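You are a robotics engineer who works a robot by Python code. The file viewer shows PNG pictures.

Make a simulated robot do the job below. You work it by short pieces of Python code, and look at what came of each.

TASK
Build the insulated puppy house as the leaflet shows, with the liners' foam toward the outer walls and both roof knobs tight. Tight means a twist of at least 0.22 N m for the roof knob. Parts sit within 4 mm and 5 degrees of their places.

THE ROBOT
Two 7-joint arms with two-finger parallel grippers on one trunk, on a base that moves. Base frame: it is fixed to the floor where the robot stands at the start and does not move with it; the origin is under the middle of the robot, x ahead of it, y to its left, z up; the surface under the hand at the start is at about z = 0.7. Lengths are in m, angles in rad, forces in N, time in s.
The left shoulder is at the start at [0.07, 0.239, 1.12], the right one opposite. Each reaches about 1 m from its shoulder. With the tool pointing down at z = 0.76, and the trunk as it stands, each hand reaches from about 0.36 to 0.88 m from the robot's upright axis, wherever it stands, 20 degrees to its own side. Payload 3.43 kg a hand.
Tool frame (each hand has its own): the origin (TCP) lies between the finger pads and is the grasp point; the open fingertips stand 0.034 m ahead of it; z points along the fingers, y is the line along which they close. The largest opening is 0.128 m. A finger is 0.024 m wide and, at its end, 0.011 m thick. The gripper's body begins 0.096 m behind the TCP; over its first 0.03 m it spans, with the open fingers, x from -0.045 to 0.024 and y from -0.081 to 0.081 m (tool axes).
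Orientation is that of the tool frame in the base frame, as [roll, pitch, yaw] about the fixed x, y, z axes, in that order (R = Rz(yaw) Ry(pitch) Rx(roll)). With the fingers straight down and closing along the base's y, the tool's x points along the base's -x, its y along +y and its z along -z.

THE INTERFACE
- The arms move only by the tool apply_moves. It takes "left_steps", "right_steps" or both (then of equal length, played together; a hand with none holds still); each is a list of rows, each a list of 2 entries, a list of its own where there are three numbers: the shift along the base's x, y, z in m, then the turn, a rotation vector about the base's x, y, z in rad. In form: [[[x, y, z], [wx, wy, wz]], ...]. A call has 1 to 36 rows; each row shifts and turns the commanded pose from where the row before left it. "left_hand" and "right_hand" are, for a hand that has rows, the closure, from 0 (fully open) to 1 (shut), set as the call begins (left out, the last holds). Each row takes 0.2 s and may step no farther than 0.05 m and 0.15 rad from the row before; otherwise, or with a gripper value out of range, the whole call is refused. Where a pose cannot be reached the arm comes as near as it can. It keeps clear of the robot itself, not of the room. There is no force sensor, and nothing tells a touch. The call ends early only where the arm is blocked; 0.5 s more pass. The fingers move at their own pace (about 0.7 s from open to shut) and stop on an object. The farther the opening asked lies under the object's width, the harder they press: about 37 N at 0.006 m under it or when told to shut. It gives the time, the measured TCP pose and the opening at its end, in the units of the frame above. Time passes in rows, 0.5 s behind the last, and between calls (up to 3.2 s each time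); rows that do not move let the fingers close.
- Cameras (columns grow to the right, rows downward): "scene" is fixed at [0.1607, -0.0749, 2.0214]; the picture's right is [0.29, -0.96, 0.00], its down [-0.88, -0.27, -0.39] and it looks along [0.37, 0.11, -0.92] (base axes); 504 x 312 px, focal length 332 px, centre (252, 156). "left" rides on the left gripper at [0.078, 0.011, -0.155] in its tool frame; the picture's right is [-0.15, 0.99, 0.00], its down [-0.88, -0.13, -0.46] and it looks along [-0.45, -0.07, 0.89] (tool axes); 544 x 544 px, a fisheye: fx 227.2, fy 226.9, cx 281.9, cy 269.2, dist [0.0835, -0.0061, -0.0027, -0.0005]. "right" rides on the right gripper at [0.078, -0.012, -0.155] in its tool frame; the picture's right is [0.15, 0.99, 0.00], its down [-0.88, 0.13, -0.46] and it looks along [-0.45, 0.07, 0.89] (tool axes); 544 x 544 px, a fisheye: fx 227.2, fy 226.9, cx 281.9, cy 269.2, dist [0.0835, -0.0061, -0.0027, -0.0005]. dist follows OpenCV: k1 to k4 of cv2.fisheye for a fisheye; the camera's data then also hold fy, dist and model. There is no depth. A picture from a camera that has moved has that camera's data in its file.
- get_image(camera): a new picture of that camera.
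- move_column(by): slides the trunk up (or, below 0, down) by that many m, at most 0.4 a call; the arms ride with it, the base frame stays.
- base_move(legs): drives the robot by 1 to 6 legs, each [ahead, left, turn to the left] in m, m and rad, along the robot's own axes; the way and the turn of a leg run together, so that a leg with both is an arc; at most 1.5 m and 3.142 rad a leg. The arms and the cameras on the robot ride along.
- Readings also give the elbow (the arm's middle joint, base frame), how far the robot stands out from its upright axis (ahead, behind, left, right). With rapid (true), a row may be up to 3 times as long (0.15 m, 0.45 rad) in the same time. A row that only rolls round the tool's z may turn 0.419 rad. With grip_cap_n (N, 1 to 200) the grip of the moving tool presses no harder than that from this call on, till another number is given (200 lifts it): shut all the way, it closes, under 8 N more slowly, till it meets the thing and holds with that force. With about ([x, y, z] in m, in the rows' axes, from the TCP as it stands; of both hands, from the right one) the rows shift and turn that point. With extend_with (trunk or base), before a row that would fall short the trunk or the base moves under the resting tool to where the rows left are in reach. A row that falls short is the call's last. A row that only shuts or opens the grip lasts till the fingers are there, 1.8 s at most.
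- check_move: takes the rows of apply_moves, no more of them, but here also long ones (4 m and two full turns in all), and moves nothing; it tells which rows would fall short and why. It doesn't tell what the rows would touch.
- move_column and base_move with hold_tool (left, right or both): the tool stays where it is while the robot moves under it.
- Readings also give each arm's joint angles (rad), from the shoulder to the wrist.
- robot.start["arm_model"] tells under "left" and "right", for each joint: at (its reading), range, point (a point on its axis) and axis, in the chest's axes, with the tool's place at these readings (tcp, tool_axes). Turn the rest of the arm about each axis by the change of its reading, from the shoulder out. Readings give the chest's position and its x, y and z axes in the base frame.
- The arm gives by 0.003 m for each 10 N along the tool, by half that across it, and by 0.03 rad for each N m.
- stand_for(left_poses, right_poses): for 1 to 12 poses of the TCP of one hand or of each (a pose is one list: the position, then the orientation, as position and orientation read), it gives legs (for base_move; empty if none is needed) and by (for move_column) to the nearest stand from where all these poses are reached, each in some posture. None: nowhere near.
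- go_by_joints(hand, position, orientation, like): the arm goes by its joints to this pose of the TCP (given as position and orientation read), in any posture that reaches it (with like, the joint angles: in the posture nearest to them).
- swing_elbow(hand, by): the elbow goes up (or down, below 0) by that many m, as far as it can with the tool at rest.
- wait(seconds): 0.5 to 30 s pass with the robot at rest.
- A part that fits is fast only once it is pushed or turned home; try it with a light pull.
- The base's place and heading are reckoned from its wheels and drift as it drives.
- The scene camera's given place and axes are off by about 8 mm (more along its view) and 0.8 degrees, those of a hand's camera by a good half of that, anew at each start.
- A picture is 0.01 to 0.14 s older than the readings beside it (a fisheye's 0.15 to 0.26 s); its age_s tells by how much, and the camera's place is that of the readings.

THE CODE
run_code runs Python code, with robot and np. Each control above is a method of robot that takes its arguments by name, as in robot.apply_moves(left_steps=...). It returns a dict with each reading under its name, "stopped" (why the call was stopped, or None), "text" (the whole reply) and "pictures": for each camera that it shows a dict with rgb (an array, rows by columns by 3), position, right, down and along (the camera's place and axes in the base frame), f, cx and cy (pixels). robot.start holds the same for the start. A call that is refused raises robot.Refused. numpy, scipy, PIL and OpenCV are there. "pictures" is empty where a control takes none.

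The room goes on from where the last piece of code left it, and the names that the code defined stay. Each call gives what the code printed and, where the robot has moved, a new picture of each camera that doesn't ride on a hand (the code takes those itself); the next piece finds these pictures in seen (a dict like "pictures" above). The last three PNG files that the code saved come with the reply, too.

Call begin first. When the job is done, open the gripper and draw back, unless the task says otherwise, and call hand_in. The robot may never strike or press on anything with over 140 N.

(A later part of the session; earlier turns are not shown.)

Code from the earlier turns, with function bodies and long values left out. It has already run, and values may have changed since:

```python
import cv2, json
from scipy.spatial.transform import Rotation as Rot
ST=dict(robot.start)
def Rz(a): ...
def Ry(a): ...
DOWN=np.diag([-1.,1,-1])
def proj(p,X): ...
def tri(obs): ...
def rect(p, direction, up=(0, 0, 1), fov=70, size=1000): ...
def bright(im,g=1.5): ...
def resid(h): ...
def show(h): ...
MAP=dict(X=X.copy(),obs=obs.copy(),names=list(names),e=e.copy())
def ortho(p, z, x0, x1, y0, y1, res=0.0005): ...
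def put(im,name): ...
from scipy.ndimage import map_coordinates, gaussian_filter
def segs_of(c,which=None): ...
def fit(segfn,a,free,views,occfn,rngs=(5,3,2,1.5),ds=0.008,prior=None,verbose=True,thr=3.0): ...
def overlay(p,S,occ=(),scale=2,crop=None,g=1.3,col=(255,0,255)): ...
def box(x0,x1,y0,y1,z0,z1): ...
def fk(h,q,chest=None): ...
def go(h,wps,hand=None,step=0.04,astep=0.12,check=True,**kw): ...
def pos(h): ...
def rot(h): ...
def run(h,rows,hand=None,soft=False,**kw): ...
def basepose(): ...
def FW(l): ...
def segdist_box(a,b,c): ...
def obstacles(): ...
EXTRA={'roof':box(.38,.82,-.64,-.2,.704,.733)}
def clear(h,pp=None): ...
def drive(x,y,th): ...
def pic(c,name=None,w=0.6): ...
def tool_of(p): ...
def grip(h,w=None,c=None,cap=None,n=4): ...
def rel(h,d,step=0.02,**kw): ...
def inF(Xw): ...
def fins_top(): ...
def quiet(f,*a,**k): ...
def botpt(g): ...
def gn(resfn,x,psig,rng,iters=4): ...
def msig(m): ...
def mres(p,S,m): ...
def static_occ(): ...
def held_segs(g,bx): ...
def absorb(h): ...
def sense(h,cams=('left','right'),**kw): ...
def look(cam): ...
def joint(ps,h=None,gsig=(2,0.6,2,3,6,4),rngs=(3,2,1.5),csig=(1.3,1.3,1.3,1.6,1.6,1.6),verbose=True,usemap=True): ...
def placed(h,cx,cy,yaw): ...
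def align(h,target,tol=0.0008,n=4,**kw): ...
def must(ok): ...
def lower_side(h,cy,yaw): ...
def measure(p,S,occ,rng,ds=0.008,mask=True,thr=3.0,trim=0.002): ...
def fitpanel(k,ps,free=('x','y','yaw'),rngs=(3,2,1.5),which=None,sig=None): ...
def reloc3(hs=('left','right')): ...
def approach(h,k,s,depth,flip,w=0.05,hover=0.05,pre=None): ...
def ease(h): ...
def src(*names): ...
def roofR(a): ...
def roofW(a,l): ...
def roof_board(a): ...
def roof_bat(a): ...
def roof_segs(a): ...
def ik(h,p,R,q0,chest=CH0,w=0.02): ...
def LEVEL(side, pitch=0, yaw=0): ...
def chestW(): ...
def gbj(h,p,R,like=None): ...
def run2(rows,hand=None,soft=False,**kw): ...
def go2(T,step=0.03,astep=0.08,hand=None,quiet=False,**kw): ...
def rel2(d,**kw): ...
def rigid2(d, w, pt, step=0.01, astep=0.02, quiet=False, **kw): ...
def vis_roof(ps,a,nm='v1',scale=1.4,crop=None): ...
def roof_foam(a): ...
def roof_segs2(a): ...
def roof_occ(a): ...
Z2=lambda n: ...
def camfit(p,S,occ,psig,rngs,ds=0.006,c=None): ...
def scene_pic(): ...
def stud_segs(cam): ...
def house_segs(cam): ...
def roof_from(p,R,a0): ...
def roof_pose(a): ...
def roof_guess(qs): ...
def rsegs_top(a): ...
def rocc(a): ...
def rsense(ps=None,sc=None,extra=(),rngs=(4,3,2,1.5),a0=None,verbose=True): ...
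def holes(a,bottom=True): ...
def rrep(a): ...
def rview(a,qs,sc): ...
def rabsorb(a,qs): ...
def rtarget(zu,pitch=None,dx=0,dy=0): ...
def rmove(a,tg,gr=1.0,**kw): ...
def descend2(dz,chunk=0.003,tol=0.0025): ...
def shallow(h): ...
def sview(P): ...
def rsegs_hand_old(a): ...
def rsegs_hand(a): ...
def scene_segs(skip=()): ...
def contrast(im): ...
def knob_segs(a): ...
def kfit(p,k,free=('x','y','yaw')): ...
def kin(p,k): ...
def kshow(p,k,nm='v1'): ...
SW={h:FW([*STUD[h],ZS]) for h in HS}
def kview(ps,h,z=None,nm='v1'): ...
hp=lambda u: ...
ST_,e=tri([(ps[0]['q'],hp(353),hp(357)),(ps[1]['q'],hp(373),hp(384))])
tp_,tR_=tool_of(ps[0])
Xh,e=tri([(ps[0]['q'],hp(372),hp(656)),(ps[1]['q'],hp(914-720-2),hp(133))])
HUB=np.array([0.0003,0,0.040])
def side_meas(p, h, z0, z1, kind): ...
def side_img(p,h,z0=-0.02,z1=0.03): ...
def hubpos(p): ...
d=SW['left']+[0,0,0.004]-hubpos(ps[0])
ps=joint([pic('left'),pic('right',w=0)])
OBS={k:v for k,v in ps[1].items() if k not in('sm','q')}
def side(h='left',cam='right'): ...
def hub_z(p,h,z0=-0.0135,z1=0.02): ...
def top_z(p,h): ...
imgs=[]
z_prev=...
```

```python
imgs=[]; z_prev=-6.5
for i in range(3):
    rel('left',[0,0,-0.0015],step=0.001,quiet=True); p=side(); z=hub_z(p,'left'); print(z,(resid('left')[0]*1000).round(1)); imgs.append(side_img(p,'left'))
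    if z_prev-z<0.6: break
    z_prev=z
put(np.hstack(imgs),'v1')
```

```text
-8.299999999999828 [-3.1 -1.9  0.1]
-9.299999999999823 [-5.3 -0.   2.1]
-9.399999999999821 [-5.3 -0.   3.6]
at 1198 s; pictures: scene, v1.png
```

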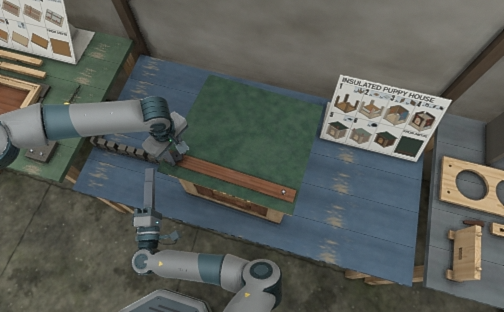

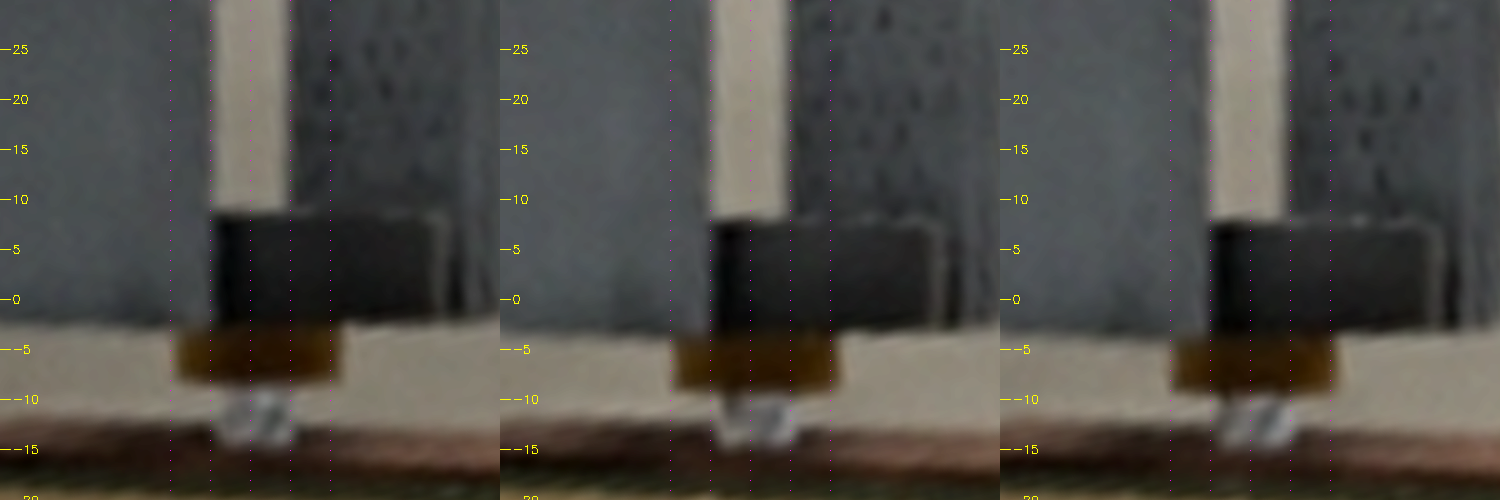

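```python
def turn(h,deg,dz=0.,rate=0.14,**kw):
    n=max(1,int(np.ceil(abs(np.radians(deg))/rate))); return run(h,[[[0,0,dz/n],[0,0,np.radians(deg)/n]]]*n,**kw)
def lagz(h): return np.radians(resid(h)[1][2])*1000
imgs=[]
for i in range(5):
    turn('left',-60,-0.0001); p=side(); z=hub_z(p,'left'); imgs.append(side_img(p,'left',-0.02,0.015)[:,100:400])
    print(i,'hub %.1f'%z,(resid('left')[0]*1000).round(1),resid('left')[1].round(2),'lag %.1f'%lagz('left'),'j7',ST['left_joint angles'][6],ST['left_grip_width'])
    if lagz('left')>12 or z<-12.3: break
put(np.hstack(imgs),'v1')
```

```text
0 hub -9.7 [-2.2 -0.5  3.2] [ 0.45 -0.04  0.28] lag 4.9 j7 1.19 0.0382
1 hub -9.8 [-2.6 -1.   3. ] [ 0.11 -0.4   0.34] lag 5.9 j7 0.166 0.0382
2 hub -10.2 [-3.9 -0.3  2. ] [-0.36 -0.33  0.12] lag 2.1 j7 -0.888 0.0382
3 hub -10.5 [-4.2  0.1  2.3] [-0.43  0.27  0.02] lag 0.3 j7 -1.941 0.0382
4 hub -10.6 [-4.5  0.1  3.6] [-0.1   0.56  0.2 ] lag 3.5 j7 -2.988 0.0382
at 1212 s; pictures: scene, v1.png
```

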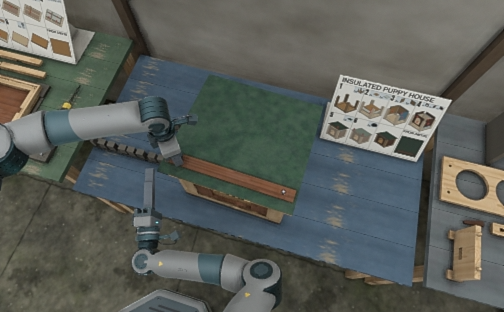

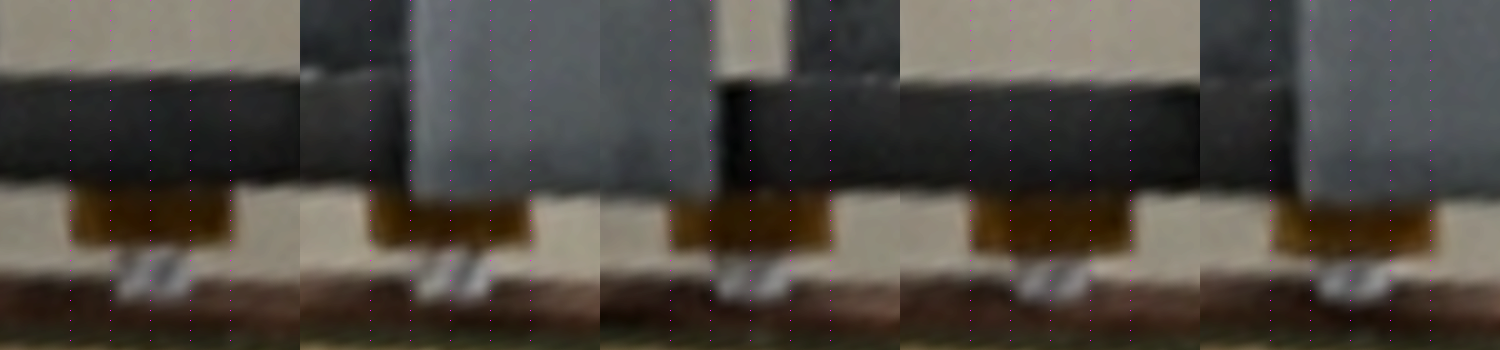

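```python
def psi(h): return np.degrees(np.arctan2(rot(h)[1,0],rot(h)[0,0]))
def knob_rel(h,ztop=0.0220):
    # the knob's top face in the tool frame, from the hand's own camera (the picture's own axes only)
    p=pic(h); tp_,tR_=tool_of(p); c=tp_+tR_@[0,0,ztop]
    k=dict(x=c[0],y=c[1],z=c[2],yaw=np.degrees(np.arctan2(tR_[1,0],tR_[0,0])),r=0.0207,rh=0.004); y0=k['yaw']
    k=fit(knob_segs,k,['x','y','yaw'],[p],lambda a:[],rngs=(3,2,1.5),ds=0.002,verbose=False)
    return kin(p,k),k['yaw']-y0,p,k
def rewind(h,deg,up=0.002,cam='right'):
    rel(h,[0,0,up],step=0.002,quiet=True)
    grip(h,w=0.056,n=3)
    turn(h,deg,rate=0.15)
    c_,dy,p,k=knob_rel(h); print('knob in tool',(c_*1000).round(1),'turned %.1f'%dy,'j7',ST[h+'_joint angles'][6])
    return c_,dy,p,k
c_,dy,p,k=rewind('left',300); kshow(p,k,'v2')
s_=side(); print(hub_z(s_,'left')); put(side_img(s_,'left'),'v1'); show('left')
```

```text
grip 0.0558
knob in tool [-0.3 -0.  22. ] turned 1.8 j7 2.215
-10.299999999999816
left pos [0.4698 0.2542 1.0879] err mm [-3.2 -0.1  1.5] deg [ 0.18  0.34 -0.13] grip 0.0558 q [1.75, 0.12, -2.02, 1.2, 1.9, -1.25, 2.21]
at 1222 s; pictures: scene, v2.png, v1.png
```

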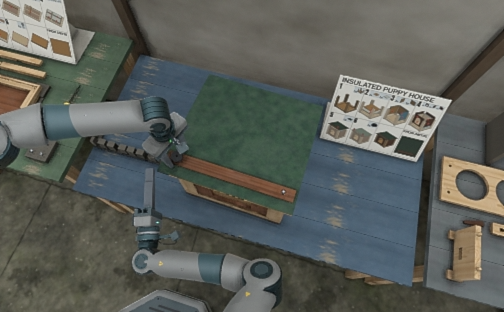

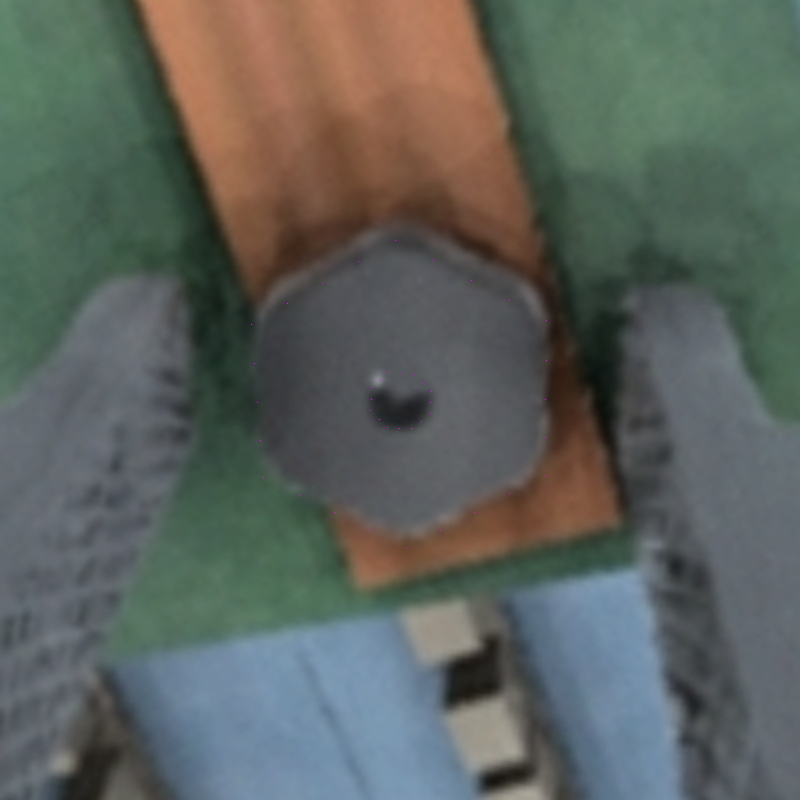

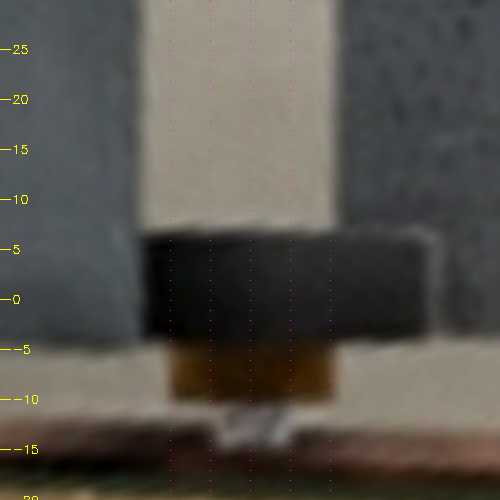

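```python
def regrip(h,c_,dy,cap):
    d=rot(h)@[c_[0]-0.0003,c_[1],0]; d[2]=0
    if np.linalg.norm(d)>0.0008 or abs(dy)>4: run(h,[[d.tolist(),[0,0,np.radians(np.clip(dy,-8,8)) if abs(dy)>4 else 0]]])
    grip(h,w=0.044,n=2,cap=cap); grip(h,c=1,cap=cap,n=7)
def stroke(h,total,stepdeg,cam='right',pitch=0.00125,zstop=-99):
    w0=ST[h+'_grip_width']; imgs=[]; done=0
    while done<total-1e-6:
        turn(h,-stepdeg,-pitch*stepdeg/360); done+=stepdeg; p=side(cam=cam); z=hub_z(p,h,z0=-0.016); imgs.append(side_img(p,h,-0.02,0.01)[:,125:375])
        print(done,'hub %.1f'%z,(resid(h)[0]*1000).round(1),'lag %.1f'%lagz(h),'j7',ST[h+'_joint angles'][6],ST[h+'_grip_width'])
        if lagz(h)>12 or ST[h+'_grip_width']>w0+0.0012: print('resists'); put(np.hstack(imgs[-6:]),'v1'); return False
        if z<zstop: break
    put(np.hstack(imgs[-6:]),'v1'); return True
turn('left',0.001)
regrip('left',c_,dy,7)
ok=stroke('left',240,60)
```

```text
grip 0.0436
grip 0.039
60 hub -10.4 [-2.8 -0.7  1.1] lag -1.1 j7 1.196 0.039
120 hub -10.5 [-4.4 -1.4  1.1] lag 0.9 j7 0.159 0.039
180 hub -10.7 [-4.8 -1.5  1.5] lag -1.9 j7 -0.887 0.039
240 hub -10.8 [-4.8 -1.1  1.9] lag 1.3 j7 -1.932 0.039
at 1238 s; pictures: scene, v1.png
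```

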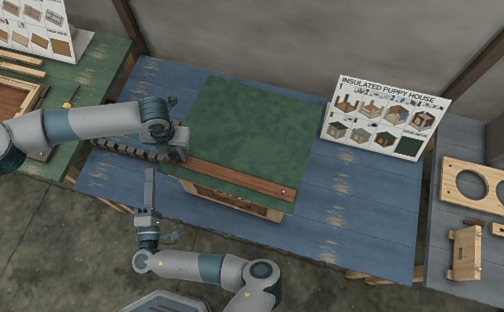

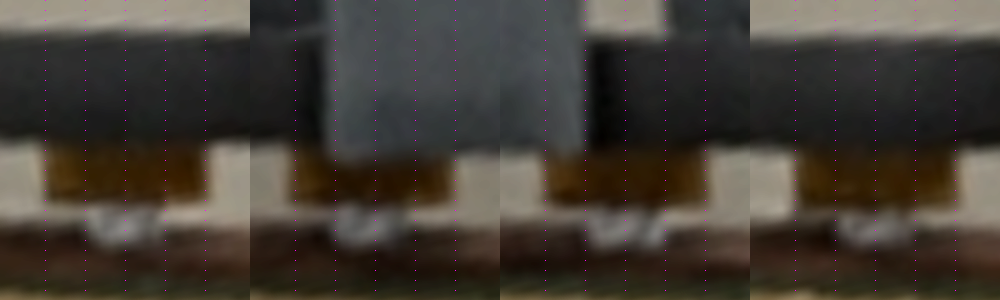

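```python
def top_z(p,h,z0=-0.003,z1=0.012):
    im,us,zs_,n=side_meas(p,h,z0,z1,None); f=im.astype(float).sum(2)
    cols=np.abs(us-0.0005)<0.003; g=gaussian_filter(f[:,cols].mean(1),3,order=1); return zs_[np.argmin(g)]*1000
ok=stroke('left',30,30)
for s_ in range(2):
    if not ok: break
    c_,dy,p,k=rewind('left',300,up=0.0); print('top',top_z(side(),'left'))
    regrip('left',c_,dy,7); ok=stroke('left',300,60 if s_==0 else 30)
print(ok)
```

```text
30 hub -11.1 [-4.6 -1.   1.9] lag 1.9 j7 -2.459 0.039
grip 0.0557
knob in tool [ 0.1  0.2 22. ] turned 0.1 j7 2.733
top 7.28583859910259e-14
grip 0.0436
grip 0.0388
60 hub -11.2 [-4.3 -0.2  1.9] lag -0.7 j7 1.712 0.0388
120 hub -11.4 [-4.4  0.1  1.9] lag -0.7 j7 0.675 0.0388
180 hub -11.7 [-4.3  0.1  1.9] lag 2.5 j7 -0.365 0.0388
240 hub -11.6 [-4.2  0.2  1.9] lag 0.7 j7 -1.407 0.0388
300 hub -11.7 [-4.   0.1  1.9] lag -1.1 j7 -2.459 0.0388
grip 0.0563
knob in tool [ 0.8 -0.4 22. ] turned 3.6 j7 2.74
top -0.2999999999999253
grip 0.0445
grip 0.0389
30 hub -12.2 [-3.3 -0.8  2.8] lag 2.6 j7 2.227 0.0389
60 hub -12.2 [-3.2 -0.8  2.8] lag -2.8 j7 1.702 0.0389
90 hub -12.2 [-3.2 -0.9  2.9] lag -0.2 j7 1.192 0.0389
120 hub -12.2 [-3.2 -1.1  3.1] lag -0.7 j7 0.679 0.0389
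150 hub -7.2 [-3.2 -1.2  3.1] lag -3.1 j7 0.154 0.0389
180 hub -7.8 [-3.5 -1.   3.4] lag -4.5 j7 -0.365 0.0386
210 hub -12.9 [-3.4 -0.9  3.6] lag 1.1 j7 -0.89 0.0386
240 hub -12.8 [-3.4 -0.8  4. ] lag -3.3 j7 -1.408 0.0384
270 hub -12.4 [-3.1 -0.8  4. ] lag -2.7 j7 -1.941 0.0384
300 hub -14.0 [-3.3  1.1  4.7] lag -2.1 j7 -2.461 0.0384
True
at 1301 s; pictures: scene, v1.png
```

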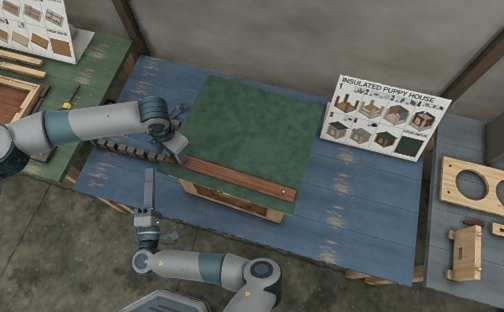

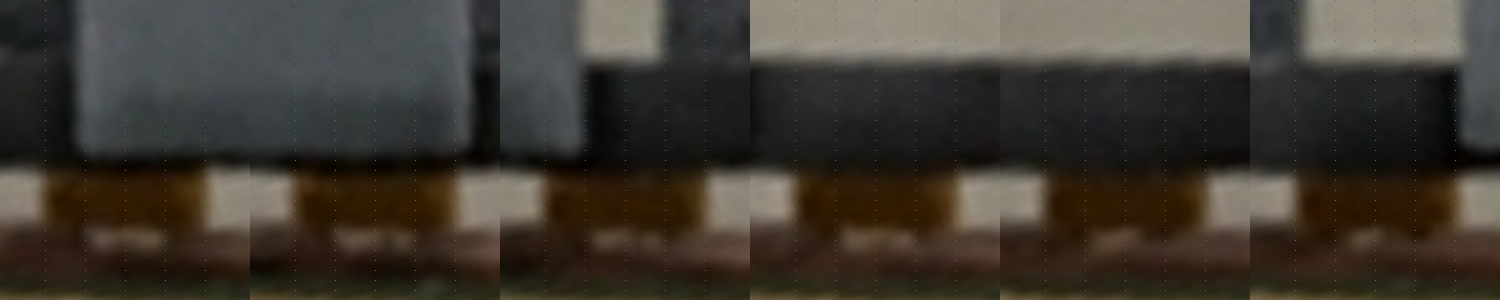

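```python
c_,dy,p,k=rewind('left',300,up=0.0); s_=side(); put(side_img(s_,'left'),'v2')
regrip('left',c_,dy,7); ok=stroke('left',300,15); print(ok)
```

```text
grip 0.0562
knob in tool [ 1.2  0.2 22. ] turned 6.3 j7 2.751
grip 0.044
grip 0.0389
15 hub -13.8 [-3.4 -0.4  2.8] lag -0.5 j7 2.601 0.0389
30 hub -13.6 [-3.5 -0.6  2.9] lag -3.7 j7 2.339 0.0389
45 hub -13.4 [-3.7 -0.6  2.9] lag -4.9 j7 2.08 0.0389
60 hub -13.5 [-3.8 -0.6  2.9] lag -1.1 j7 1.826 0.0389
75 hub -13.3 [-3.9 -0.4  3. ] lag -1.4 j7 1.56 0.0389
90 hub -13.7 [-4.1 -0.2  3.1] lag -5.5 j7 1.304 0.0389
105 hub -13.6 [-4.1 -0.2  3.1] lag -0.7 j7 1.051 0.0389
120 hub -13.7 [-4.  -0.1  3.1] lag 0.9 j7 0.782 0.0389
135 hub -13.5 [-4.   0.1  3.1] lag -1.3 j7 0.529 0.0388
150 hub -13.6 [-3.9  0.1  3.2] lag -3.5 j7 0.267 0.0388
165 hub -13.5 [-3.6  0.2  3.3] lag -2.7 j7 0.002 0.0388
180 hub -8.5 [-3.7  0.   3.5] lag -2.9 j7 -0.251 0.0388
195 hub -13.9 [-3.6 -0.1  3.5] lag -1.1 j7 -0.513 0.0388
210 hub -13.9 [-3.6  0.   3.6] lag -5.3 j7 -0.78 0.0388
225 hub -13.8 [-3.8 -0.6  3.5] lag 1.5 j7 -1.037 0.0385
240 hub -14.0 [-5.6 -1.6  3.5] lag -3.7 j7 -1.299 0.0376
255 hub -14.1 [-5.8 -1.2  3.6] lag -2.9 j7 -1.564 0.0375
270 hub -14.2 [-4.2 -0.6  4.1] lag 4.9 j7 -1.822 0.0377
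285 hub -14.0 [-3.2  0.1  5. ] lag -3.3 j7 -2.089 0.0378
300 hub -13.4 [-3.2  1.8  4. ] lag -0.5 j7 -2.347 0.0384
True
at 1346 s; pictures: scene, v2.png, v1.png
```

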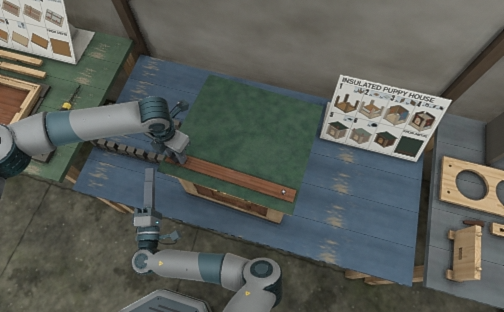

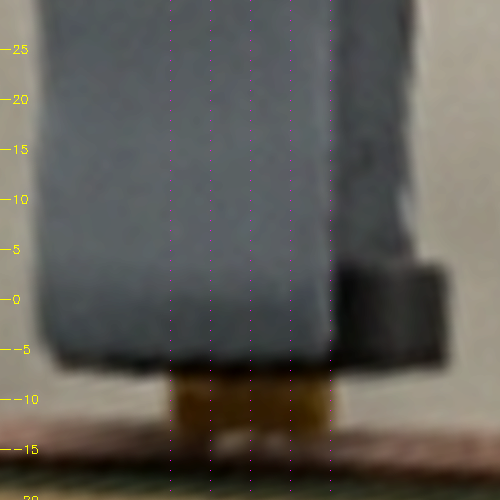

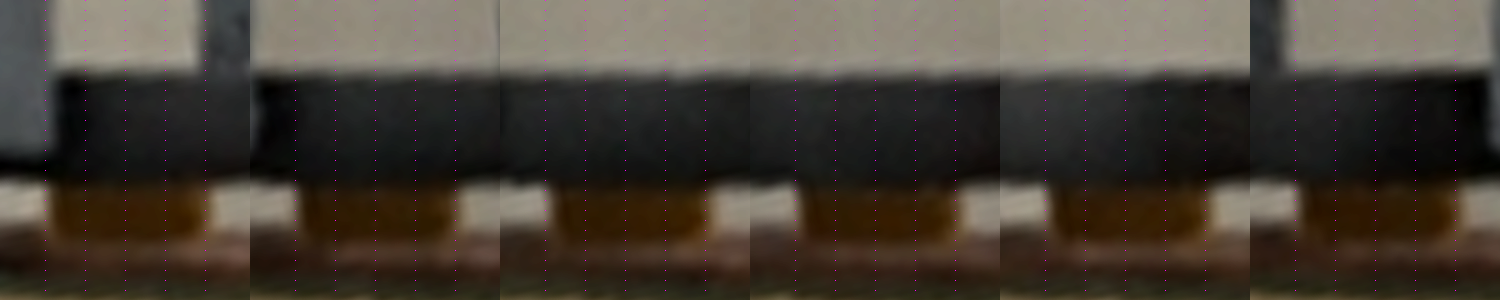

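```python
c_,dy,p,k=knob_rel('left'); print(c_*1000,dy); kshow(p,k,'v1')
s_=side(); put(side_img(s_,'left'),'v2')
```

```text
[ 1.7464  0.3192 21.9905] 5.848835243172093
at 1347 s; pictures: scene, v1.png, v2.png
```

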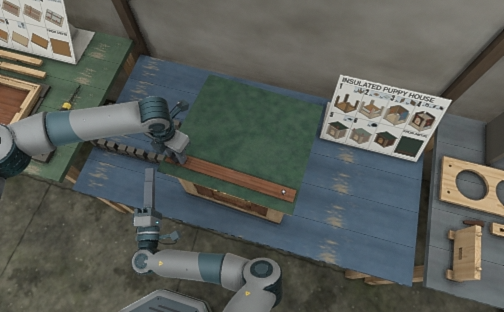

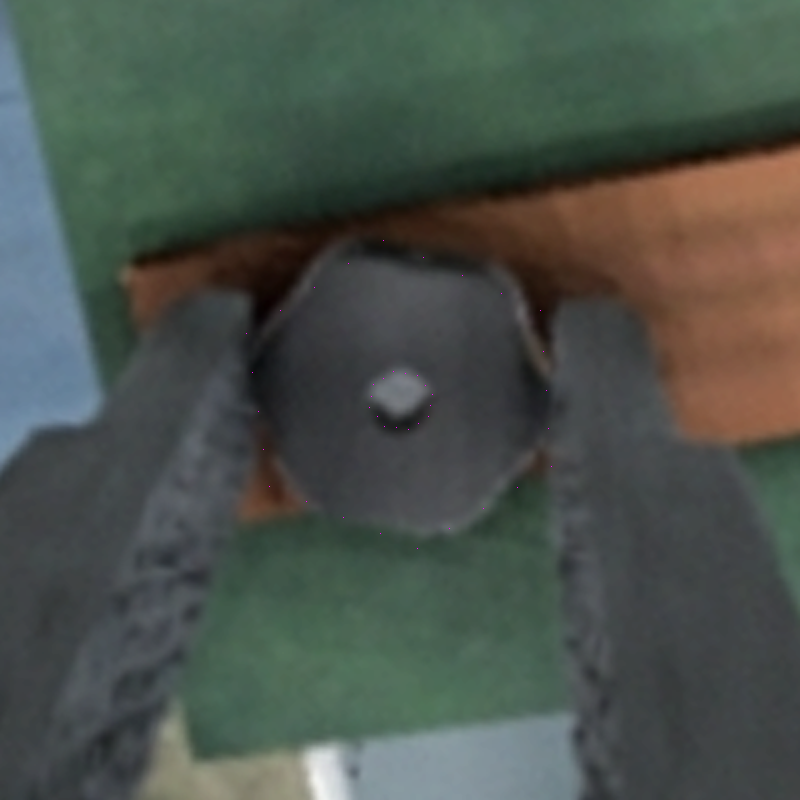

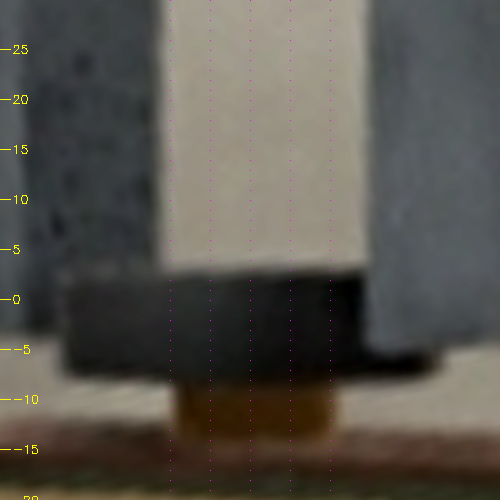

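```python
def knob_yaw(p,h,zt):
    # lobes' direction in the house's frame, by the outline seen from the hand's own camera
    best=None
    for y in range(0,60,10):
        k=dict(x=SW[h][0],y=SW[h][1],z=zt,yaw=float(y),r=0.0207,rh=0.004)
        k=fit(knob_segs,k,['x','y'],[p],lambda a:[],rngs=(3,2),ds=0.002,verbose=False)
        k=fit(knob_segs,k,['x','y','yaw'],[p],lambda a:[],rngs=(2,1.5),ds=0.002,verbose=False)
        S=knob_segs(k)[:6]; m=measure(p,S,[],1.5,0.002); sc_=np.sum(np.exp(-0.5*(mres(p,S,m)/0.3)**2))
        if best is None or sc_>best[0]: best=(sc_,k)
    return best[1]
def kortho(p,h,zt,r=0.035): return bright(ortho(p,zt,SW[h][0]-r,SW[h][0]+r,SW[h][1]-r,SW[h][1]+r,0.00014)[:500,:500],1.6)
ZT=SW['left'][2]+0.003
grip('left',w=0.056,n=3); turn('left',165,rate=0.15); rel('left',[0,0,-0.002],quiet=True)
turn('left',-5); base_=[]
for i in range(5):
    turn('left',-2); base_.append(lagz('left'))
print('free lag',np.round(base_,1),np.mean(base_))
p0=pic('left'); k0=knob_yaw(p0,'left',ZT); print(k0['yaw'],psi('left'),kin(p0,k0)*1000)
regrip('left',kin(p0,k0),0,18)
L_=[]
for i in range(8):
    turn('left',-2); L_.append(lagz('left')); print(i,round(L_[-1],1),ST['left_grip_width'])
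    if L_[-1]-np.mean(base_)>18: break
p1=pic('left'); k1=knob_yaw(p1,'left',ZT); print(k1['yaw'],psi('left'))
put(np.hstack([kortho(p,'left',ZT) for p in(p0,p1)]),'v1')
```

```text
grip 0.0562
free lag [-2.2  1.8  1.7 -0.4  0.5] 0.2644268885706903
8.545171405992301 136.12356669536194 [ 0.7208  0.5956 27.1693]
grip 0.0464
grip 0.0383
0 10.4 0.0383
1 10.3 0.0383
2 9.2 0.0383
3 9.1 0.0383
4 9.0 0.0383
5 9.9 0.0383
6 9.8 0.0383
7 10.7 0.0383
12.109189408488595 120.53911466780355
at 1365 s; pictures: scene, v1.png
```

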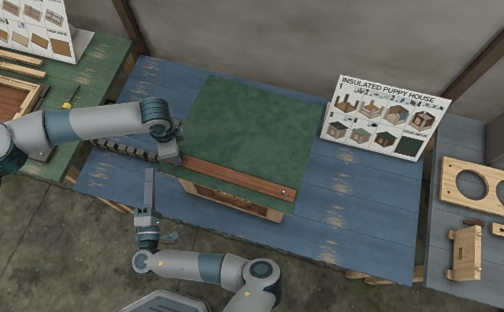

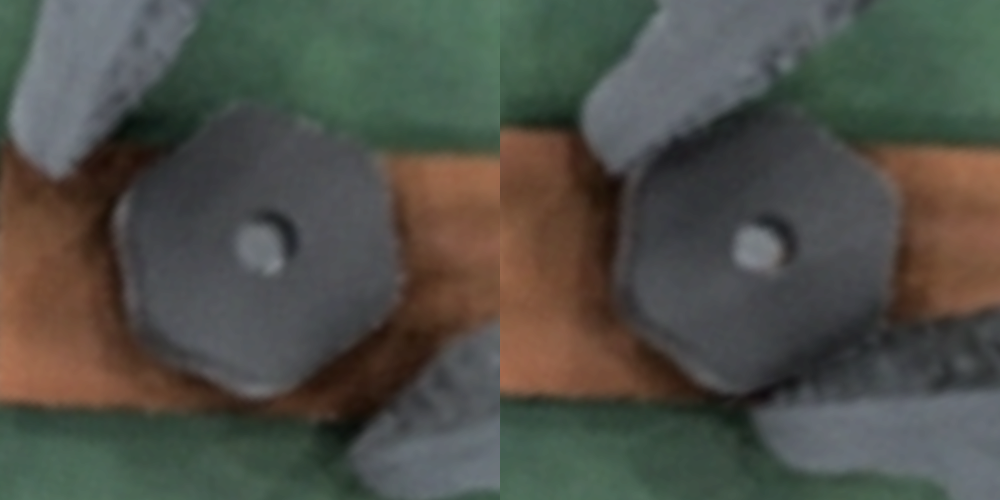

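```python
ims=[kortho(p1,'left',ZT)]
for j in range(2):
    for i in range(5):
        turn('left',-3); L_.append(lagz('left')); print(i,round(L_[-1],1),ST['left_grip_width'],(resid('left')[0]*1000).round(1))
        if L_[-1]>18: break
    p=pic('left'); ims.append(kortho(p,'left',ZT)); print(psi('left'))
    if L_[-1]>18: break
put(np.hstack(ims),'v1')
```

```text
0 10.1 0.0383 [-4.   1.   5.8]
1 7.4 0.0381 [-4.1  1.1  5.8]
2 10.8 0.0381 [-4.1  1.1  5.8]
3 15.2 0.0381 [-4.1  1.   5.8]
4 15.5 0.0381 [-4.  -0.6  6.4]
105.64221199440215
0 14.9 0.0381 [-3.9 -0.7  6.4]
1 11.2 0.0382 [-2.4 -1.6  5.7]
2 10.6 0.0382 [-2.5 -1.1  5.7]
3 13.0 0.0382 [-3.1  0.6  5.1]
4 5.3 0.0381 [-3.3  0.8  5.1]
90.34423886440918
at 1373 s; pictures: scene, v1.png
```

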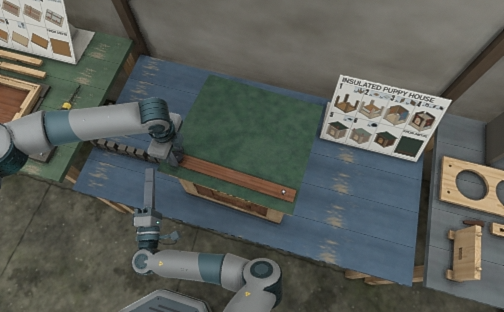

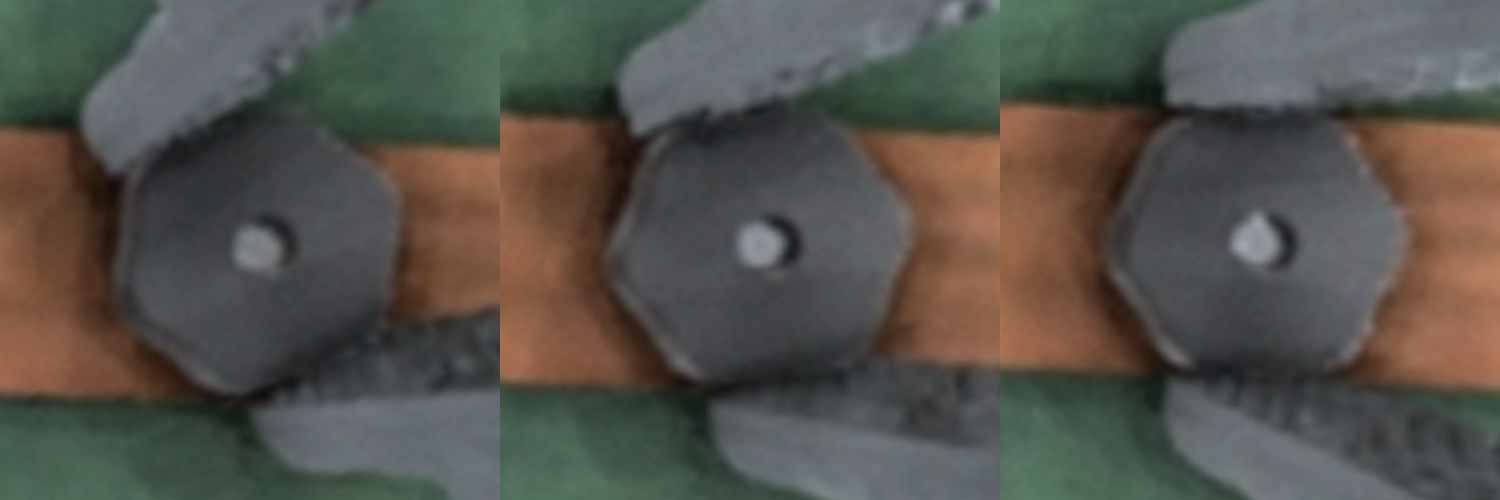

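```python
def free_lag(h,n,st):
    turn(h,n*st+6,rate=0.15); turn(h,-6); out=[]
    for i in range(n): turn(h,-st); out.append(lagz(h))
    turn(h,n*st+6,rate=0.15); turn(h,-6)
    return np.array(out)
def tighten(h,cap,n=10,st=3,stop=19):
    B=free_lag(h,n,st); print('free',B.round(1),'mean %.1f'%B.mean(),(resid(h)[0]*1000).round(1))
    p0=pic(h); k0=knob_yaw(p0,h,ZT); c_=kin(p0,k0); print('knob in tool',(c_*1000).round(1))
    regrip(h,c_,0,cap); print('after grip %.1f'%lagz(h),(resid(h)[0]*1000).round(1)); L=[]
    for i in range(n):
        turn(h,-st); L.append(lagz(h)-B.mean()); print(i,'extra lag %.1f -> %.2f Nm'%(L[-1],L[-1]/30),ST[h+'_grip_width'],(resid(h)[0]*1000).round(1))
        if len(L)>1 and min(L[-2:])>stop or L[-1]>stop+5: break
    p1=pic(h); put(np.hstack([kortho(p,h,ZT) for p in(p0,p1)]),'v1'); return L
grip('left',w=0.056,n=3); print('opened: lag %.1f'%lagz('left'),(resid('left')[0]*1000).round(1))
L=tighten('left',30)
put(side_img(side(),'left'),'v2')
```

```text
grip 0.0562
opened: lag 1.3 [-3.   0.3  4. ]
free [0.1 1.4 0.8 2.2 2.5 1.9 1.2 2.6 2.  1.3] mean 1.6 [-4.1  0.1  5.1]
knob in tool [ 0.8 -0.6 27.2]
grip 0.044
grip 0.0377
after grip 1.7 [-2.6 -0.6  4.9]
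0 extra lag 11.5 -> 0.38 Nm 0.0376 [-3.2 -0.3  5.2]
1 extra lag 8.8 -> 0.29 Nm 0.0377 [-3.3 -1.2  5.2]
2 extra lag 5.2 -> 0.17 Nm 0.0375 [-3.6 -0.8  5.2]
3 extra lag 7.6 -> 0.25 Nm 0.0372 [-3.1  0.2  4.1]
4 extra lag 7.9 -> 0.26 Nm 0.0372 [-3.2  0.3  4.1]
5 extra lag 10.3 -> 0.34 Nm 0.0372 [-3.1  0.2  4.1]
6 extra lag 11.6 -> 0.39 Nm 0.0372 [-3.2  0.2  4.1]
7 extra lag 12.0 -> 0.40 Nm 0.0372 [-3.2  0.1  4.1]
8 extra lag 15.4 -> 0.51 Nm 0.0372 [-3.2  0.1  4.1]
9 extra lag 12.7 -> 0.42 Nm 0.0372 [-3.3  0.   4.1]
at 1396 s; pictures: scene, v1.png, v2.png
```

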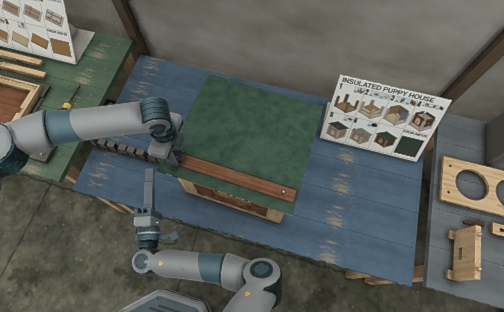

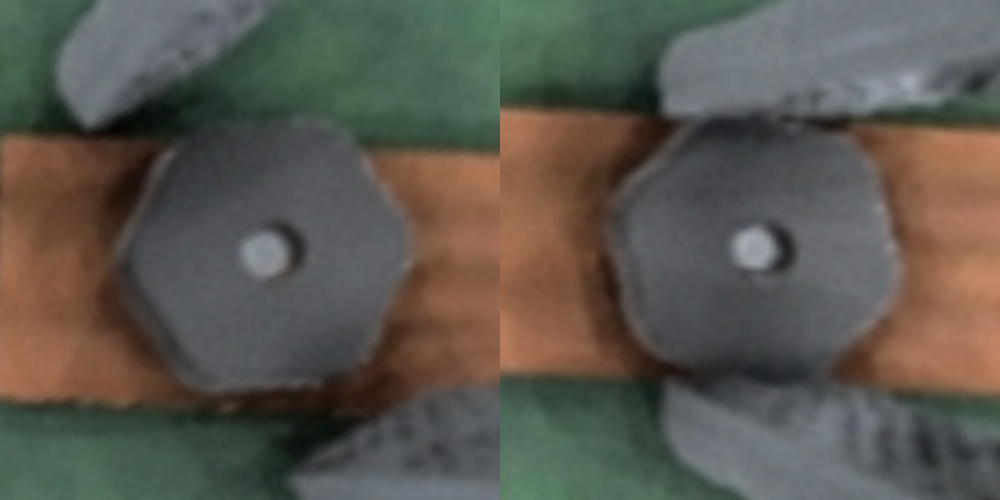

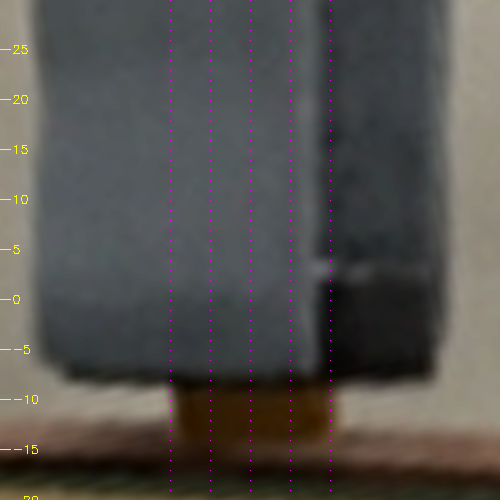

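```python
grip('left',c=1,cap=200,n=4)
for i in range(6):
    turn('left',-3); l=lagz('left')-1.6; print(i,'extra lag %.1f -> %.2f Nm'%(l,l/30),ST['left_grip_width'])
    if l>21: break
turn('left',0.8)
pa=pic('left'); s1=side()
rel('left',[0,0,0.0035],step=0.001); s2=side()
grip('left',w=0.06,n=4); pb=pic('left'); s3=side()
put(np.hstack([kortho(p,'left',ZT) for p in(pa,pb)]),'v1'); put(np.hstack([side_img(s,'left',-0.02,0.015) for s in(s1,s2,s3)]),'v2')
rel('left',[0,0,0.07],step=0.02)
```

```text
grip 0.0371
0 extra lag 12.1 -> 0.40 Nm 0.0371
1 extra lag 14.4 -> 0.48 Nm 0.0371
2 extra lag 13.8 -> 0.46 Nm 0.0371
3 extra lag 13.2 -> 0.44 Nm 0.0371
4 extra lag 16.5 -> 0.55 Nm 0.0371
5 extra lag 13.9 -> 0.46 Nm 0.0369
left pos [0.4695 0.2534 1.0844] err mm [-3.5  0.   0.6] deg [-0.01  0.16 -0.26] grip 0.0369 q [1.62, 0.16, -1.77, 1.21, 1.68, -1.41, -0.83]
grip 0.0598
left pos [0.4698 0.2539 1.1583] err mm [-3.2  0.5  4.5] deg [ 0.03 -0.1  -0.26] grip 0.0598 q [1.7, 0.17, -1.72, 1.21, 1.73, -1.5, -0.84]
at 1408 s; pictures: scene, v1.png, v2.png
```

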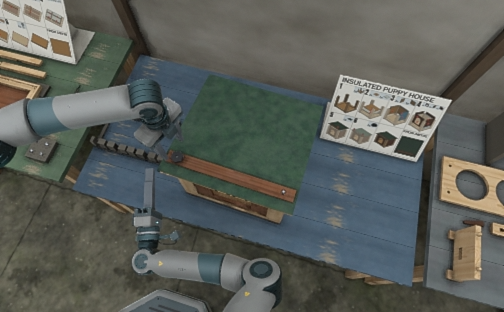

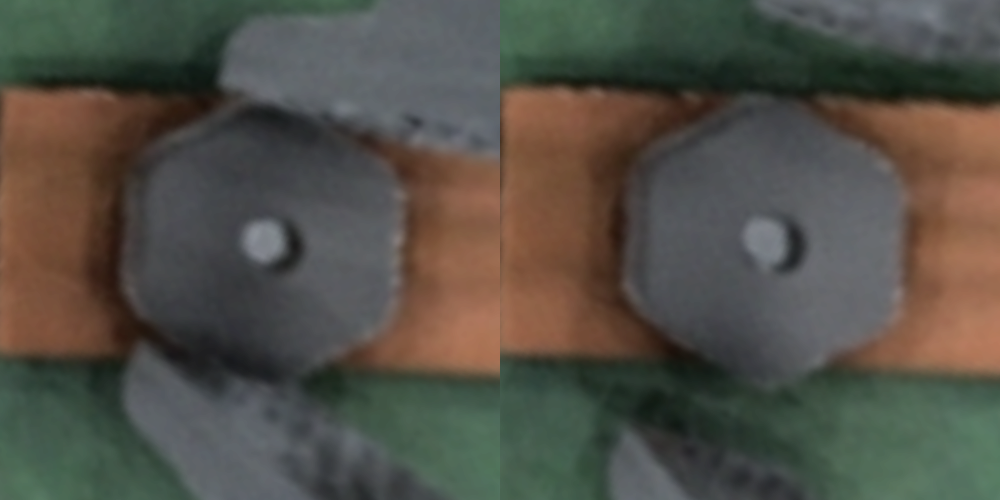

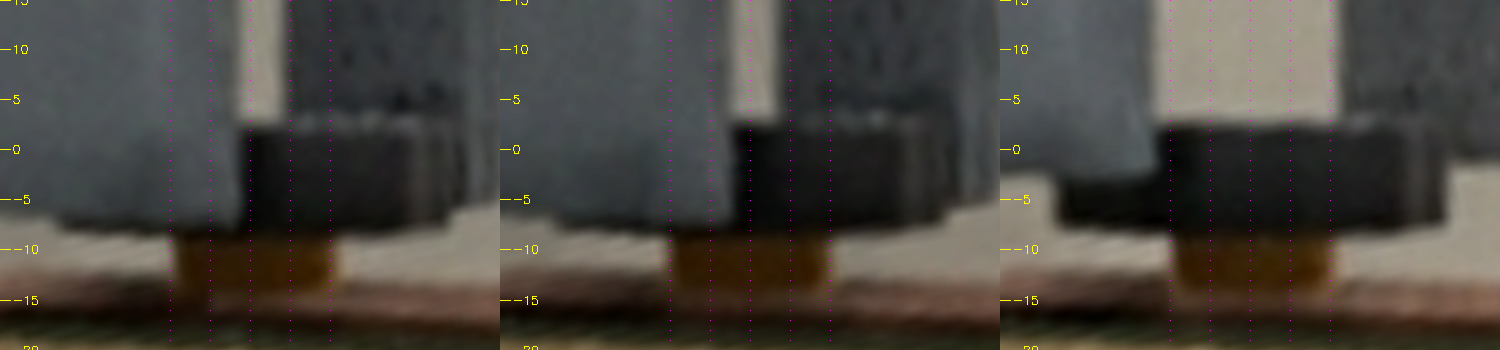

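```python
go('right',[((0.33,0.25,1.10),LEVEL(-1,0,15)),((0.39,0.05,1.25),LEVEL(-1,0,10))],step=0.035)
go('left',[((0.42,0.50,1.25),Rz(-80)@DOWN)])
EXTRA['house']=FW(box(-0.19,0.19,-0.2,0.2,0.70,0.975)); EXTRA['knobL']=box(0.445,0.493,0.231,0.279,1.04,1.062)
# leaflet's left edge, from the survey
lp=MAP['X'][(MAP['X'][:,0]>0.83)&(MAP['X'][:,1]<-0.15)&(MAP['X'][:,1]>-0.66)&(MAP['X'][:,2]>0.72)&(MAP['X'][:,0]<1.07)]
print(len(lp),lp.min(0),lp.max(0),np.polyfit(lp[:,2],lp[:,0],1))
KR=np.array([0.94,-0.09,0.7415]); Rk=Rz(-90)@DOWN
def arm_clear(pp):
    ob=obstacles(); return [min((segdist_box(a,b,c)-r_,k) for k,c in ob.items()) for a,b,r_ in((pp[1],pp[3],.06),(pp[3],pp[5],.05))]
for bx_,by_,th,cz in((0.25,-0.2,0,1.2),(0.25,-0.2,0,1.3),(0.25,-0.05,0,1.25),(0.25,0.1,0,1.25),(0.22,-0.22,30,1.3),(0.22,-0.22,30,1.2),(0.22,-0.15,30,1.3),(0.22,-0.22,45,1.3),(0.22,-0.22,45,1.38)):
    ch=(np.array([bx_,by_,cz]),Rz(th))
    q,e,m=ik('right',KR,Rk,np.array([1.2,0.3,-1.8,0.9,-1.5,1.0,-1.0]),ch); pp=fk('right',q,ch)[2]
    print(bx_,by_,th,cz,q.round(2),'e %.3f'%e,pp[3].round(2),[(round(d,3),k) for d,k in arm_clear(pp)])
```

```text
right pos [0.3915 0.0494 1.2487] err mm [ 1.5 -0.6 -1.3] deg [0.24 0.29 0.18] grip 0.0001 q [1.31, 0.96, -1.66, 2.44, -0.35, -1.32, 0.09]
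left pos [0.4168 0.4987 1.255 ] err mm [-3.2 -1.3  5. ] deg [-0.08 -0.22 -0.2 ] grip 0.0598 q [1.87, 0.7, -1.7, 1.59, 1.8, -1.63, -0.52]
451 [ 0.8309 -0.6548  0.7218] [ 1.0663 -0.1663  1.0383] [0.5615 0.4516]
0.25 -0.2 0 1.2 [ 1.25 -0.22 -1.65  0.6  -1.75  1.31 -0.71] e 0.000 [ 0.7  -0.32  1.07] [(np.float64(0.117), 'roof'), (np.float64(-0.008), 'roof')]
0.25 -0.2 0 1.3 [ 1.09 -0.38 -1.59  0.18 -1.82  1.14 -0.95] e 0.146 [ 0.66 -0.25  1.12] [(np.float64(0.091), 'roof'), (np.float64(-0.006), 'roof')]
0.25 -0.05 0 1.25 [ 1.2   0.13 -1.69  0.96 -1.79  1.24 -0.69] e 0.000 [ 0.72 -0.31  1.09] [(np.float64(0.127), 'roof'), (np.float64(0.001), 'roof')]
0.25 0.1 0 1.25 [ 1.2   0.42 -1.66  1.13 -1.79  1.22 -0.8 ] e 0.000 [ 0.69 -0.28  1.1 ] [(np.float64(0.084), 'post0'), (np.float64(-0.005), 'roof')]
0.22 -0.22 30 1.3 [ 1.11  0.45 -1.62  1.02 -1.81  1.15 -0.42] e 0.000 [ 0.79 -0.35  1.12] [(np.float64(0.179), 'roof'), (np.float64(0.029), 'roof')]
0.22 -0.22 30 1.2 [ 1.27  0.55 -1.66  1.25 -1.74  1.26 -0.31] e 0.000 [ 0.81 -0.38  1.09] [(np.float64(0.188), 'roof'), (np.float64(0.033), 'roof')]
0.22 -0.15 30 1.3 [ 1.08  0.61 -1.6   1.18 -1.84  1.14 -0.41] e 0.000 [ 0.79 -0.35  1.13] [(np.float64(0.181), 'roof'), (np.float64(0.03), 'roof')]
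0.22 -0.22 45 1.3 [ 1.    0.84 -1.53  1.31 -1.85  1.11 -0.26] e 0.000 [ 0.83 -0.37  1.14] [(np.float64(0.2), 'roof'), (np.float64(0.043), 'roof')]
0.22 -0.22 45 1.38 [ 0.9   0.73 -1.52  1.07 -1.85  0.99 -0.37] e 0.000 [ 0.81 -0.34  1.17] [(np.float64(0.196), 'roof'), (np.float64(0.041), 'roof')]
at 1413 s; pictures: scene
```

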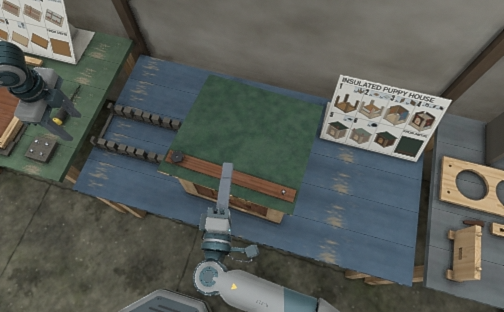

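```python
go('left',[((0.36,0.52,1.22),Rz(20)@Ry(55)@Rz(-180)@DOWN)]); clear('left')
p=pic('left'); c,cR=chestW(); print(c,p['position'])
q=rect(p,c+[0.05,0,-0.15]-p['position'],fov=75,size=500)
S=np.concatenate([segs_of(box(c[0]+0.0,c[0]+0.15,c[1]-0.15,c[1]+0.15,c[2]-0.3,c[2]-0.1))])
put(overlay(q,S),'v1')
```

```text
left pos [0.3563 0.5192 1.2253] err mm [-3.7 -0.8  5.3] deg [-0.1   0.21  0.07] grip 0.0598 q [1.86, 0.5, -2.28, 1.02, 2.73, -2.0, -2.41]
left elbow [0.222 0.667 1.451] wrist [0.538 0.585 1.361] ['upper 0.499 post1', 'fore 0.375 post1']
[-0.2281  0.2483  1.3613] [0.5142 0.5665 1.251 ]
at 1418 s; pictures: scene, v1.png
```

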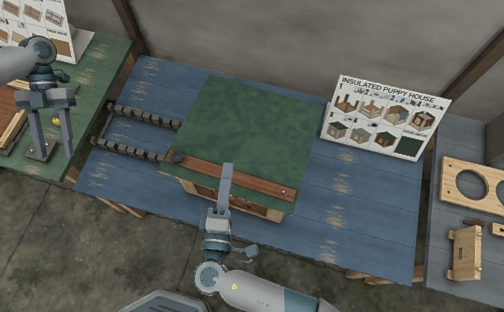

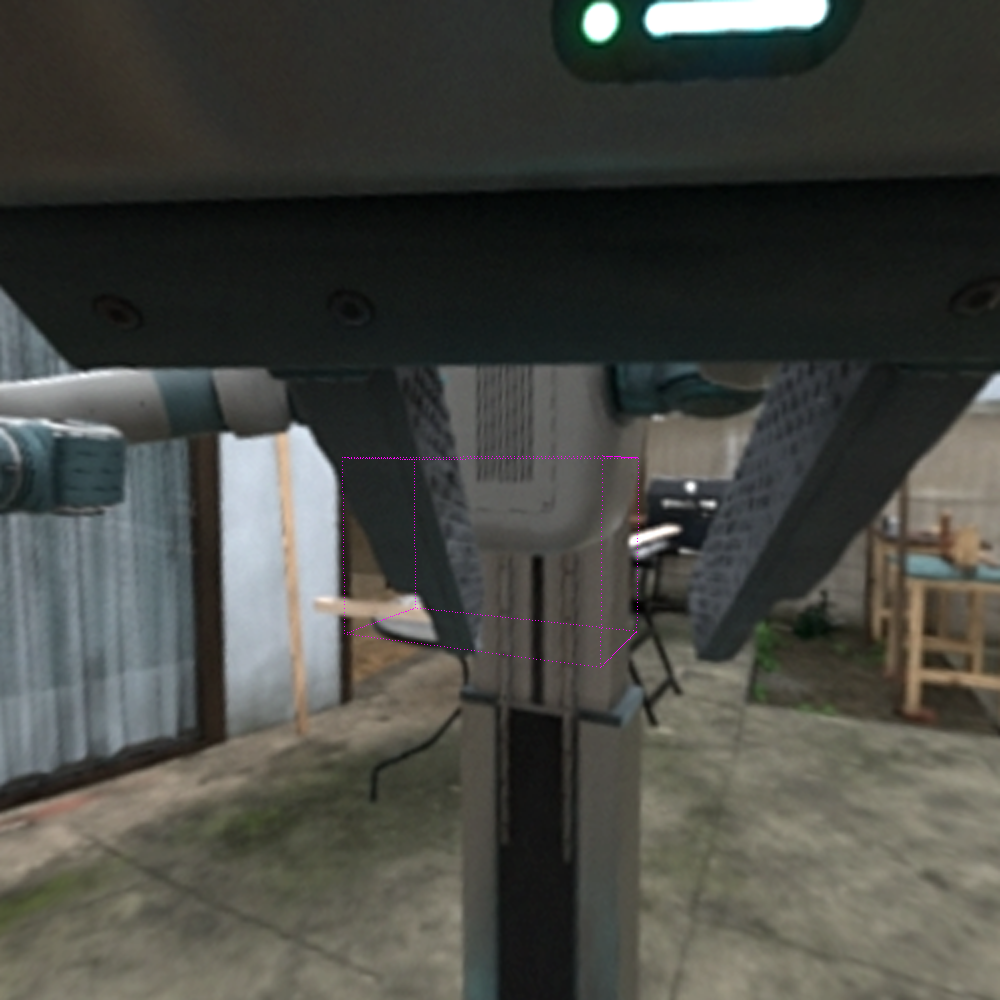

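```python
go('left',[((0.36,0.55,1.24),Rz(-120)@DOWN)])
c,cR=chestW()
gbj('right',c+[0.55,-0.36,-0.13],Rz(-135)@DOWN,[1.5,1.1,-1.5,2.0,-1.6,1.5,0.0])
grip('right',w=0.062,cap=200,n=2)
drive(-0.2,-0.18,45)
drive(0.22,-0.18,45)
ps=reloc3(); print(basepose()); show('right'); clear('right'); clear('left')
p=ps[1]; put(bright(p['rgb'],1.3),'v1')
```

```text
left pos [0.3564 0.5522 1.2441] err mm [-3.6  2.2  4.1] deg [-0.47 -0.23 -0.02] grip 0.0598 q [2.18, 0.82, -2.14, 1.81, 1.94, -1.38, -1.25]
None time: 1425.8
left_position: [0.3615, 0.5488, 1.245]
left_orientation: [3.137, 0.005, 1.024]
left_grip_width: 0.0598
left_joint angles: [2.18, 0.819, -2.147, 1.813, 1.943, -1.372, -1.253]
left_elbow: [0.1157, 0.7862, 1.5328]
right_position: [0.3141, -0.1118, 1.2371]
right_orientation: [-3.136, -0.001
right pos [ 0.3215 -0.1118  1.2371] err mm [-0.5  0.9 -0.3] deg [0.27 0.19 0.2 ] grip 0.0001 q [1.74, 1.03, -1.5, 1.89, -1.42, 1.74, 0.08]
grip 0.0619
base [-0.1995 -0.1805  0.7728] stands out [0.658, 0.299, 0.618, 0.667]
base [ 0.2256 -0.1777  0.7918] stands out [0.659, 0.299, 0.619, 0.666]
locate: n 300 inl 262 med 0.24 delta mm/mrad [-5.8 16.7  0.   0.   0.   9.8]
joint n 1039 [273, 27] med 0.19 [-3.3  0.2 -2.8 -0.4 -1.2 -0.5] | [-5.   0.3 -0.2 -0.1  1.6 -0.7]
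[ 0.2222 -0.1649  0.8016]
right pos [ 0.8677 -0.0197  1.2372] err mm [-0.3 -0.2  0.1] deg [-0.    0.   -0.11] grip 0.0619 q [1.74, 1.03, -1.5, 1.89, -1.42, 1.74, 0.08]
right elbow [ 0.868 -0.352  1.41 ] wrist [ 0.868 -0.02   1.473] ['upper 0.280 post0', 'fore 0.406 roof']
left elbow [0.08  0.449 1.533] wrist [0.413 0.465 1.481] ['upper 0.373 post0', 'fore 0.397 post1']
at 1437 s; pictures: scene, v1.png
```

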